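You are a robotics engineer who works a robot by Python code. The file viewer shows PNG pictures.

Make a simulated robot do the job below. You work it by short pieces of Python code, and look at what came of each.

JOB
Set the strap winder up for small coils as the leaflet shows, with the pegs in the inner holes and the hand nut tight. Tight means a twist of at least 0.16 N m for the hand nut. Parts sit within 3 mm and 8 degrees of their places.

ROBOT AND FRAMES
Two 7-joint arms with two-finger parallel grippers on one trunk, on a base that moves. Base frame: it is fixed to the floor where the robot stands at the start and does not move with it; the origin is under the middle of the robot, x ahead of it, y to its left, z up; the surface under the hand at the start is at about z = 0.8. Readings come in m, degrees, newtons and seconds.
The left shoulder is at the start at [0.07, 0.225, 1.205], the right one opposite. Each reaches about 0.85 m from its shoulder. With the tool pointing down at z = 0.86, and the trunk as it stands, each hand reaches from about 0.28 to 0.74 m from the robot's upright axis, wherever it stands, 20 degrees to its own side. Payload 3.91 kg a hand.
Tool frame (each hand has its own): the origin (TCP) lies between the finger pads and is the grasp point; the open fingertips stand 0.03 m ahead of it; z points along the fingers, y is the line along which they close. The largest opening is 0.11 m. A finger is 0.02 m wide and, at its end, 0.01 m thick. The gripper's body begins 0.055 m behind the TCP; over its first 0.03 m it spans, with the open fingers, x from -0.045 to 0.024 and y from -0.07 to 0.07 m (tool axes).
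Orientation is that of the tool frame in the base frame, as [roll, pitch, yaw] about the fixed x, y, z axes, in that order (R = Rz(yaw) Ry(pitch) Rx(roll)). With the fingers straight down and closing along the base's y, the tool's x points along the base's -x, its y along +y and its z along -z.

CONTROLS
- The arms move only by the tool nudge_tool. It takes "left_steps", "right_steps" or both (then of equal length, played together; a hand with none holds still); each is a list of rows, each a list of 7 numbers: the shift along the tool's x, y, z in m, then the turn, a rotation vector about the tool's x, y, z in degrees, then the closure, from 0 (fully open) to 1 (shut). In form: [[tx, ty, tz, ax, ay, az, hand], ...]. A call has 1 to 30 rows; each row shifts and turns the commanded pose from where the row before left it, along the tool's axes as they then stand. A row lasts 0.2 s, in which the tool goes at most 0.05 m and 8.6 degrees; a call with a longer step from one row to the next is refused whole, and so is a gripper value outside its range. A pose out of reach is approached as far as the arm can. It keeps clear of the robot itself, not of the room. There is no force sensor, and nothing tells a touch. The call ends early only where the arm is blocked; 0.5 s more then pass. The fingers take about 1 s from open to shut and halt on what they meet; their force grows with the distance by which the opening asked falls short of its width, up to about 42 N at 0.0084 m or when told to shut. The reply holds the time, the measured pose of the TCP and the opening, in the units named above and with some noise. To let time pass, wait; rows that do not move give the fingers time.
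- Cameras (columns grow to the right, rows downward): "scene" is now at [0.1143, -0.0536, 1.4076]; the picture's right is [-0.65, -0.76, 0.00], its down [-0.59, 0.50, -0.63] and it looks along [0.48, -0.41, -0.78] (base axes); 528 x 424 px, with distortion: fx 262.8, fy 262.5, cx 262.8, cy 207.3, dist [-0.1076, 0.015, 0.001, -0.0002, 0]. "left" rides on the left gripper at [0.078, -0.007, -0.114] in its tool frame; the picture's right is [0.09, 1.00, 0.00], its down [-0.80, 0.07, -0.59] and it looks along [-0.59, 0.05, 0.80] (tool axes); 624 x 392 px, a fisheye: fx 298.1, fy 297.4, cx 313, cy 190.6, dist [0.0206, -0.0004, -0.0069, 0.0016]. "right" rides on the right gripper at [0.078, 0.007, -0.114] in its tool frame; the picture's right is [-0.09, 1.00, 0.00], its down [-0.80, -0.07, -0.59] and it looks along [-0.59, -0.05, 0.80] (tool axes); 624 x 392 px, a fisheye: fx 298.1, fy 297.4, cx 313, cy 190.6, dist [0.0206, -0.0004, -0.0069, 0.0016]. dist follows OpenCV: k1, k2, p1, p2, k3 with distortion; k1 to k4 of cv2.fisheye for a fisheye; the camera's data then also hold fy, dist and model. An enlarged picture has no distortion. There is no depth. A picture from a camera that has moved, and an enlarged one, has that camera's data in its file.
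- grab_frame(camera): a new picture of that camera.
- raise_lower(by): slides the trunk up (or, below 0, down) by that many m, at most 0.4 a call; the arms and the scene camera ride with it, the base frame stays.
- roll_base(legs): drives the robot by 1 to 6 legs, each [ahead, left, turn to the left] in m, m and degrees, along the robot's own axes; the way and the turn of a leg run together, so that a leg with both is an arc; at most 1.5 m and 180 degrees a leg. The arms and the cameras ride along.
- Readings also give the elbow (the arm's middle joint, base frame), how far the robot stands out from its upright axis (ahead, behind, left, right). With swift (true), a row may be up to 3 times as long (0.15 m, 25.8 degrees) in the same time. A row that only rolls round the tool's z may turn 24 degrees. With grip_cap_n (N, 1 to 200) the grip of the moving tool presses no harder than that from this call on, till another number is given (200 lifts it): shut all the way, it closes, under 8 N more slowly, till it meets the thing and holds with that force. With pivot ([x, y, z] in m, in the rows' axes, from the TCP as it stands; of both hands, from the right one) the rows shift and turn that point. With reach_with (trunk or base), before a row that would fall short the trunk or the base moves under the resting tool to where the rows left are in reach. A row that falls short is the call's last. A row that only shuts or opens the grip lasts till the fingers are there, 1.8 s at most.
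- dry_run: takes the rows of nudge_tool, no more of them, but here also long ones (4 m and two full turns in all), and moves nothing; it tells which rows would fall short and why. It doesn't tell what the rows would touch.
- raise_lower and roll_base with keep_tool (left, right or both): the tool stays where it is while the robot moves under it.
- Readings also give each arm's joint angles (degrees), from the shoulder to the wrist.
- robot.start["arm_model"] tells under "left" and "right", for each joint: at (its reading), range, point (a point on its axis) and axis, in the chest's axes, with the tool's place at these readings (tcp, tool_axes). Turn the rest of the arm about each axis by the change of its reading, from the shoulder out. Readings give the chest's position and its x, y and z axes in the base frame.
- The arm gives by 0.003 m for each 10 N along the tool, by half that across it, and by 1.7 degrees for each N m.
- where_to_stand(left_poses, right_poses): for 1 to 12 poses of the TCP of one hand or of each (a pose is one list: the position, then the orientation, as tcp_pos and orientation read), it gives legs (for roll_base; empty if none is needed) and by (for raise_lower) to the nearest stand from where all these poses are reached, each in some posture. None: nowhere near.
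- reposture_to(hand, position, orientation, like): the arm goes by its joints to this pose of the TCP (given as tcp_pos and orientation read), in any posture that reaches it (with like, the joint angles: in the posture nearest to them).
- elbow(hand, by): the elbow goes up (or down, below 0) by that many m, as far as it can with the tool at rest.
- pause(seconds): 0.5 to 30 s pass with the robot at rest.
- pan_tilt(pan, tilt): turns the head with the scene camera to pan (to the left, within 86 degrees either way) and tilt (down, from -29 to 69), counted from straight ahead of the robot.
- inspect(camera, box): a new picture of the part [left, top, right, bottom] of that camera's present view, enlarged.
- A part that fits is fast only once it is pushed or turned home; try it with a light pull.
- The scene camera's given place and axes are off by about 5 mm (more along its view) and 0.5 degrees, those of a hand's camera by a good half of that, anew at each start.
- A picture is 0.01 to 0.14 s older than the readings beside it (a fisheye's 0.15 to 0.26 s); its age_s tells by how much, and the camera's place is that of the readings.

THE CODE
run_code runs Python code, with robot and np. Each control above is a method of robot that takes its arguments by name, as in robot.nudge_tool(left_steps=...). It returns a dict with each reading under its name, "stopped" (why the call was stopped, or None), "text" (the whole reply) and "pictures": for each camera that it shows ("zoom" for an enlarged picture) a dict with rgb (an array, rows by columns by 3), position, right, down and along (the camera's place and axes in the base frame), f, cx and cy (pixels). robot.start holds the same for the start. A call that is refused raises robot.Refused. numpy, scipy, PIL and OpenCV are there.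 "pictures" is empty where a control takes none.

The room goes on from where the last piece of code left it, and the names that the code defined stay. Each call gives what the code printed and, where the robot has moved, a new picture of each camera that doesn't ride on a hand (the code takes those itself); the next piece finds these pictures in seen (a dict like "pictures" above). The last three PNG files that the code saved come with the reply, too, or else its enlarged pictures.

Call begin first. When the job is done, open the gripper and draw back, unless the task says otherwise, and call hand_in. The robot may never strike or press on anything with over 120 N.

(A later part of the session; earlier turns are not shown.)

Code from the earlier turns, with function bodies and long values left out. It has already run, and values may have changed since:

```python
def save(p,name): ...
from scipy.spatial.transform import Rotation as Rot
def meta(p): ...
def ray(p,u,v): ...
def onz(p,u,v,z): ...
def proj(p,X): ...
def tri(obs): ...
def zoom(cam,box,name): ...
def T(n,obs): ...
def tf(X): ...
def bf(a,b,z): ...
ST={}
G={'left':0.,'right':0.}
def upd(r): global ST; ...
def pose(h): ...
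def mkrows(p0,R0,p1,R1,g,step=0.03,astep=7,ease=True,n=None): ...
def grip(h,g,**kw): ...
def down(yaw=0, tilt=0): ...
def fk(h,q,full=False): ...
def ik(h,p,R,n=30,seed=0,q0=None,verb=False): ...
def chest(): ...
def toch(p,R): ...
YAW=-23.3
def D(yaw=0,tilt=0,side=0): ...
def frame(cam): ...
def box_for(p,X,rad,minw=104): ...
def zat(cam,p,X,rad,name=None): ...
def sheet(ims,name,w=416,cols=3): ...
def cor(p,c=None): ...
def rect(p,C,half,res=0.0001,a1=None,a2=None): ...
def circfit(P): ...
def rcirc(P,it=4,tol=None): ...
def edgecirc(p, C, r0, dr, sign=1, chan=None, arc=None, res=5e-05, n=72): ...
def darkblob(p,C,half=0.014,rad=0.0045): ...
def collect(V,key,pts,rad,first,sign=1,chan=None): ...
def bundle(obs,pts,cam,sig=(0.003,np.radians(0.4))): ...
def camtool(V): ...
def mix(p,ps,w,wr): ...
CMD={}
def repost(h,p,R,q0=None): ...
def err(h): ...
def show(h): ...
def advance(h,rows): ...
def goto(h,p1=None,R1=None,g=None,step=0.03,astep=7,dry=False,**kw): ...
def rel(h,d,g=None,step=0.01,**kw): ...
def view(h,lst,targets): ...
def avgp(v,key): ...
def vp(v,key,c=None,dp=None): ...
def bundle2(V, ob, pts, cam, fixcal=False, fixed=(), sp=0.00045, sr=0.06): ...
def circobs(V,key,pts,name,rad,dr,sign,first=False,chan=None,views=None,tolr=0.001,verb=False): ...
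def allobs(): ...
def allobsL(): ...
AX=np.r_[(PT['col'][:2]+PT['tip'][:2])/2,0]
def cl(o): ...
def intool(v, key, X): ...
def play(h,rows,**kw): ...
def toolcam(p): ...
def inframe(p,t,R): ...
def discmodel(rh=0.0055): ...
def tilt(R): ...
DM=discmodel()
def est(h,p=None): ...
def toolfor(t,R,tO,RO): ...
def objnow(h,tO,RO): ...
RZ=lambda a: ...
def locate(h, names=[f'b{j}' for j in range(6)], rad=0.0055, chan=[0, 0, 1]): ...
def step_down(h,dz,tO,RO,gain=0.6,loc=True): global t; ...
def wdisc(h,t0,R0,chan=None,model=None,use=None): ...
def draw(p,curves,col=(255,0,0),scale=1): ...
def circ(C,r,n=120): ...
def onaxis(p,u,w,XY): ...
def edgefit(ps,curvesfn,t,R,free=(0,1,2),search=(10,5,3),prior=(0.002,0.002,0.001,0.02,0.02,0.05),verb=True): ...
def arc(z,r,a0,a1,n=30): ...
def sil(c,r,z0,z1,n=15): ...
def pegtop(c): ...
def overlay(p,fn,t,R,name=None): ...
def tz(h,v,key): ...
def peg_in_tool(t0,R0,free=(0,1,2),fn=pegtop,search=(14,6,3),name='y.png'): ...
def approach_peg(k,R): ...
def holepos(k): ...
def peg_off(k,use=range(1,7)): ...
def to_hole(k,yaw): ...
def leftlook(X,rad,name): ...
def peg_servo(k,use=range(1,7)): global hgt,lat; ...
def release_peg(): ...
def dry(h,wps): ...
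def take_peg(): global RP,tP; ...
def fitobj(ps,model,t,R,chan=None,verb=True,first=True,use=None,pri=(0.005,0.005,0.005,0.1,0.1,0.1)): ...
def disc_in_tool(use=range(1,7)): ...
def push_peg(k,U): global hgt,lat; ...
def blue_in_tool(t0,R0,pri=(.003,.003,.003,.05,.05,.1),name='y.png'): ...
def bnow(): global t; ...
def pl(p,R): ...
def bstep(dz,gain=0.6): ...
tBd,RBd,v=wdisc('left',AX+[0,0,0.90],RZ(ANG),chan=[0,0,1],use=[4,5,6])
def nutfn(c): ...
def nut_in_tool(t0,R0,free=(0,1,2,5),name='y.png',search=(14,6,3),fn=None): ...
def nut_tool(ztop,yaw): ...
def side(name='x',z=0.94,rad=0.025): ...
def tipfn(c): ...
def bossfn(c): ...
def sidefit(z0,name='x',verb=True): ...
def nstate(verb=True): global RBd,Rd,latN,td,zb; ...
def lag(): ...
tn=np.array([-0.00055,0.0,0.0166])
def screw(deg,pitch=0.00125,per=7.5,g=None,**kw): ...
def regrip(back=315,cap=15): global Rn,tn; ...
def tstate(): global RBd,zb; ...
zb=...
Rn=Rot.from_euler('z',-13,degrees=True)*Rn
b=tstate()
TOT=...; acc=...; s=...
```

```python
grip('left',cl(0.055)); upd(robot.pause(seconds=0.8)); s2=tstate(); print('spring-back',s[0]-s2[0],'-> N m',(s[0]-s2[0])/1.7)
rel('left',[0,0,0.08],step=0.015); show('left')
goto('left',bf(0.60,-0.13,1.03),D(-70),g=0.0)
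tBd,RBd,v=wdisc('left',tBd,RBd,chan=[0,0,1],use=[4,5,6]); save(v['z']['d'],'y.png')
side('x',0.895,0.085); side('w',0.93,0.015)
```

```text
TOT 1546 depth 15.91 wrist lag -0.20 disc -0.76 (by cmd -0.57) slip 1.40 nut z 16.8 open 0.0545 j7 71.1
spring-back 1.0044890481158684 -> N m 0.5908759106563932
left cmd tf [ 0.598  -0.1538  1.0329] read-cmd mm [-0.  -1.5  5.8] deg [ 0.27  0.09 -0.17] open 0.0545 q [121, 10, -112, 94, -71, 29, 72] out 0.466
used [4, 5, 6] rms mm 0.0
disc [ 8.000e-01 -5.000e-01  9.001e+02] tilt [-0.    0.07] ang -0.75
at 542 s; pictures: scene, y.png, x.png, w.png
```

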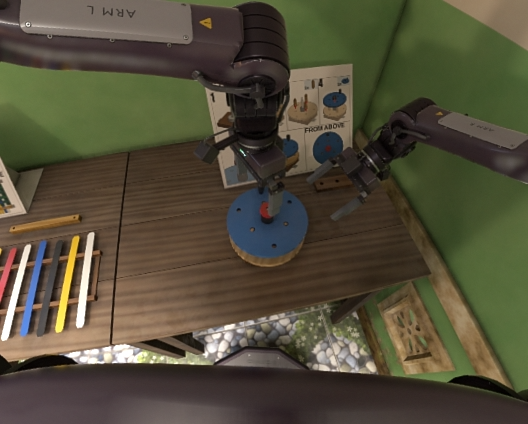

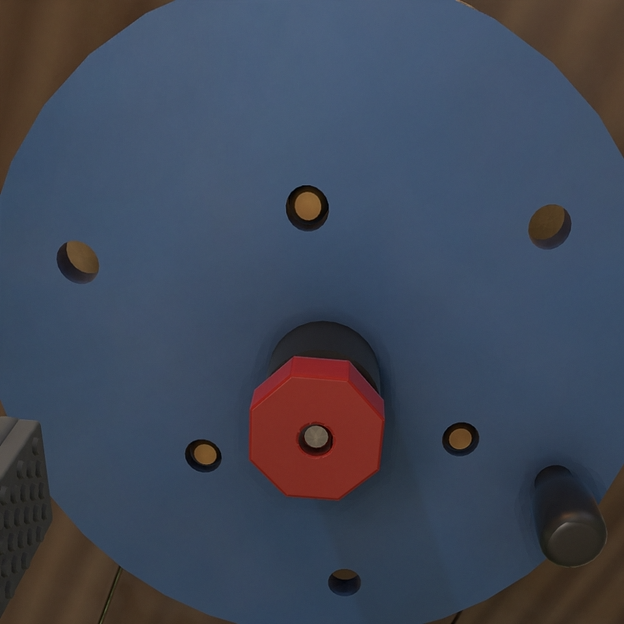

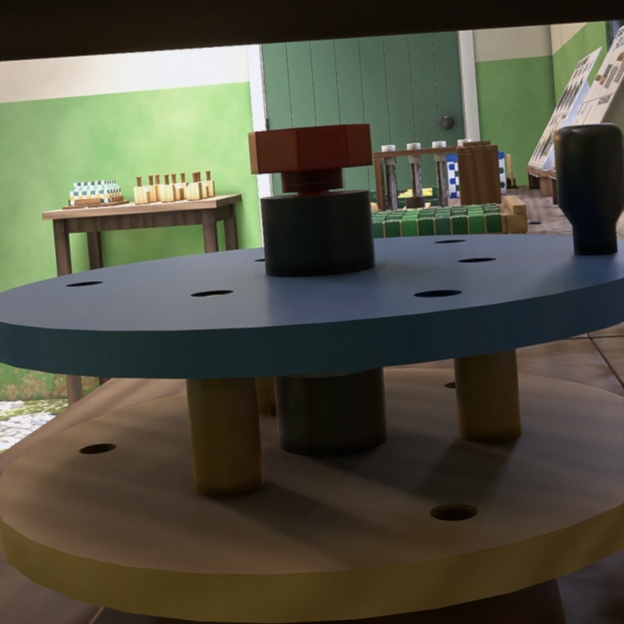

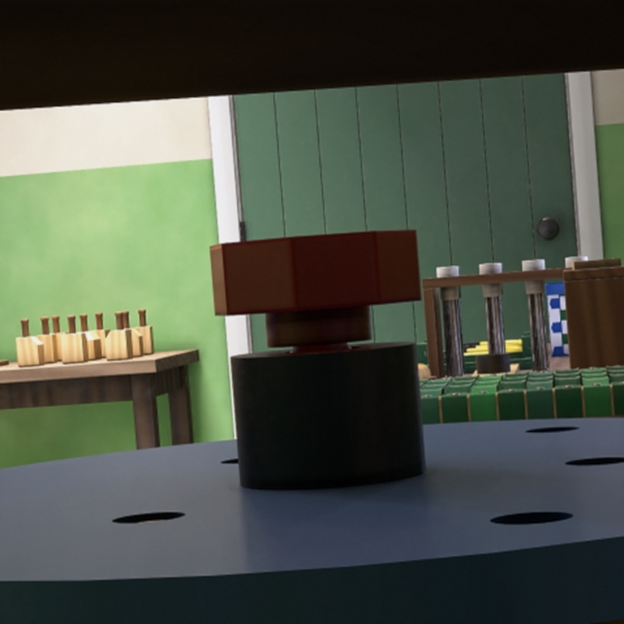

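```python
CMD['left']=pose('left')
goto('left',bf(0.62,0.12,1.04),D(-50))
goto('right',bf(0.64,-0.35,0.98),D(95,25)); goto('right',bf(0.62,-0.38,1.03),D(80,0)); print(tf(ST['right_elbow']),ST['left_opening'],ST['right_opening'])
upd(robot.pause(seconds=2))
ps=frame('scene'); ps['cam']='scene'; zat('scene',ps,AX+[0,0,0.89],0.11,'x'); zoom('scene',[200,60,360,195],'y')
```

```text
[ 0.34398547 -0.47562722  1.3434    ] 0.1099 0.1096
at 551 s; pictures: scene, x.png, y.png
```

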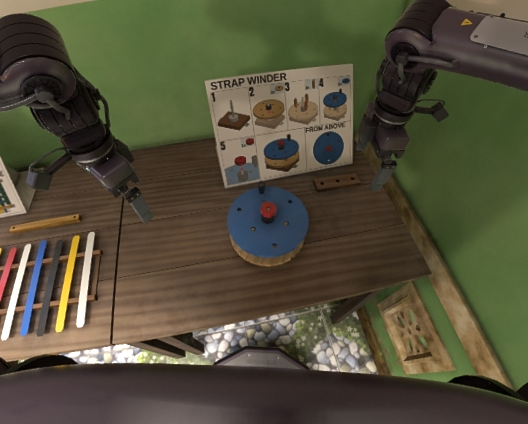

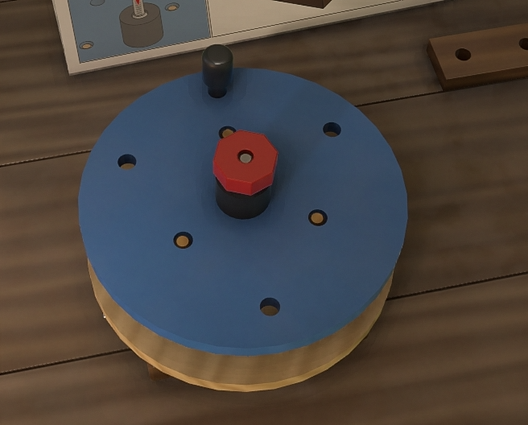

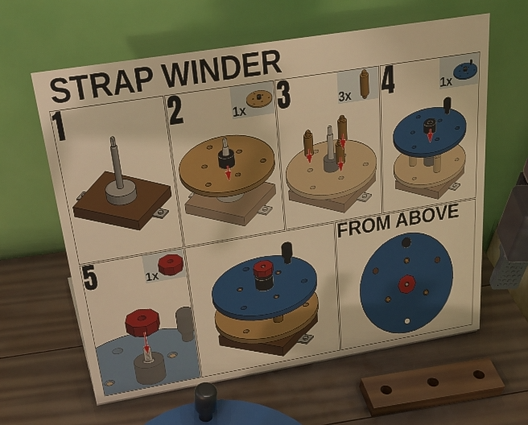

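Request:
hand_in()

```text
Handed in.
```

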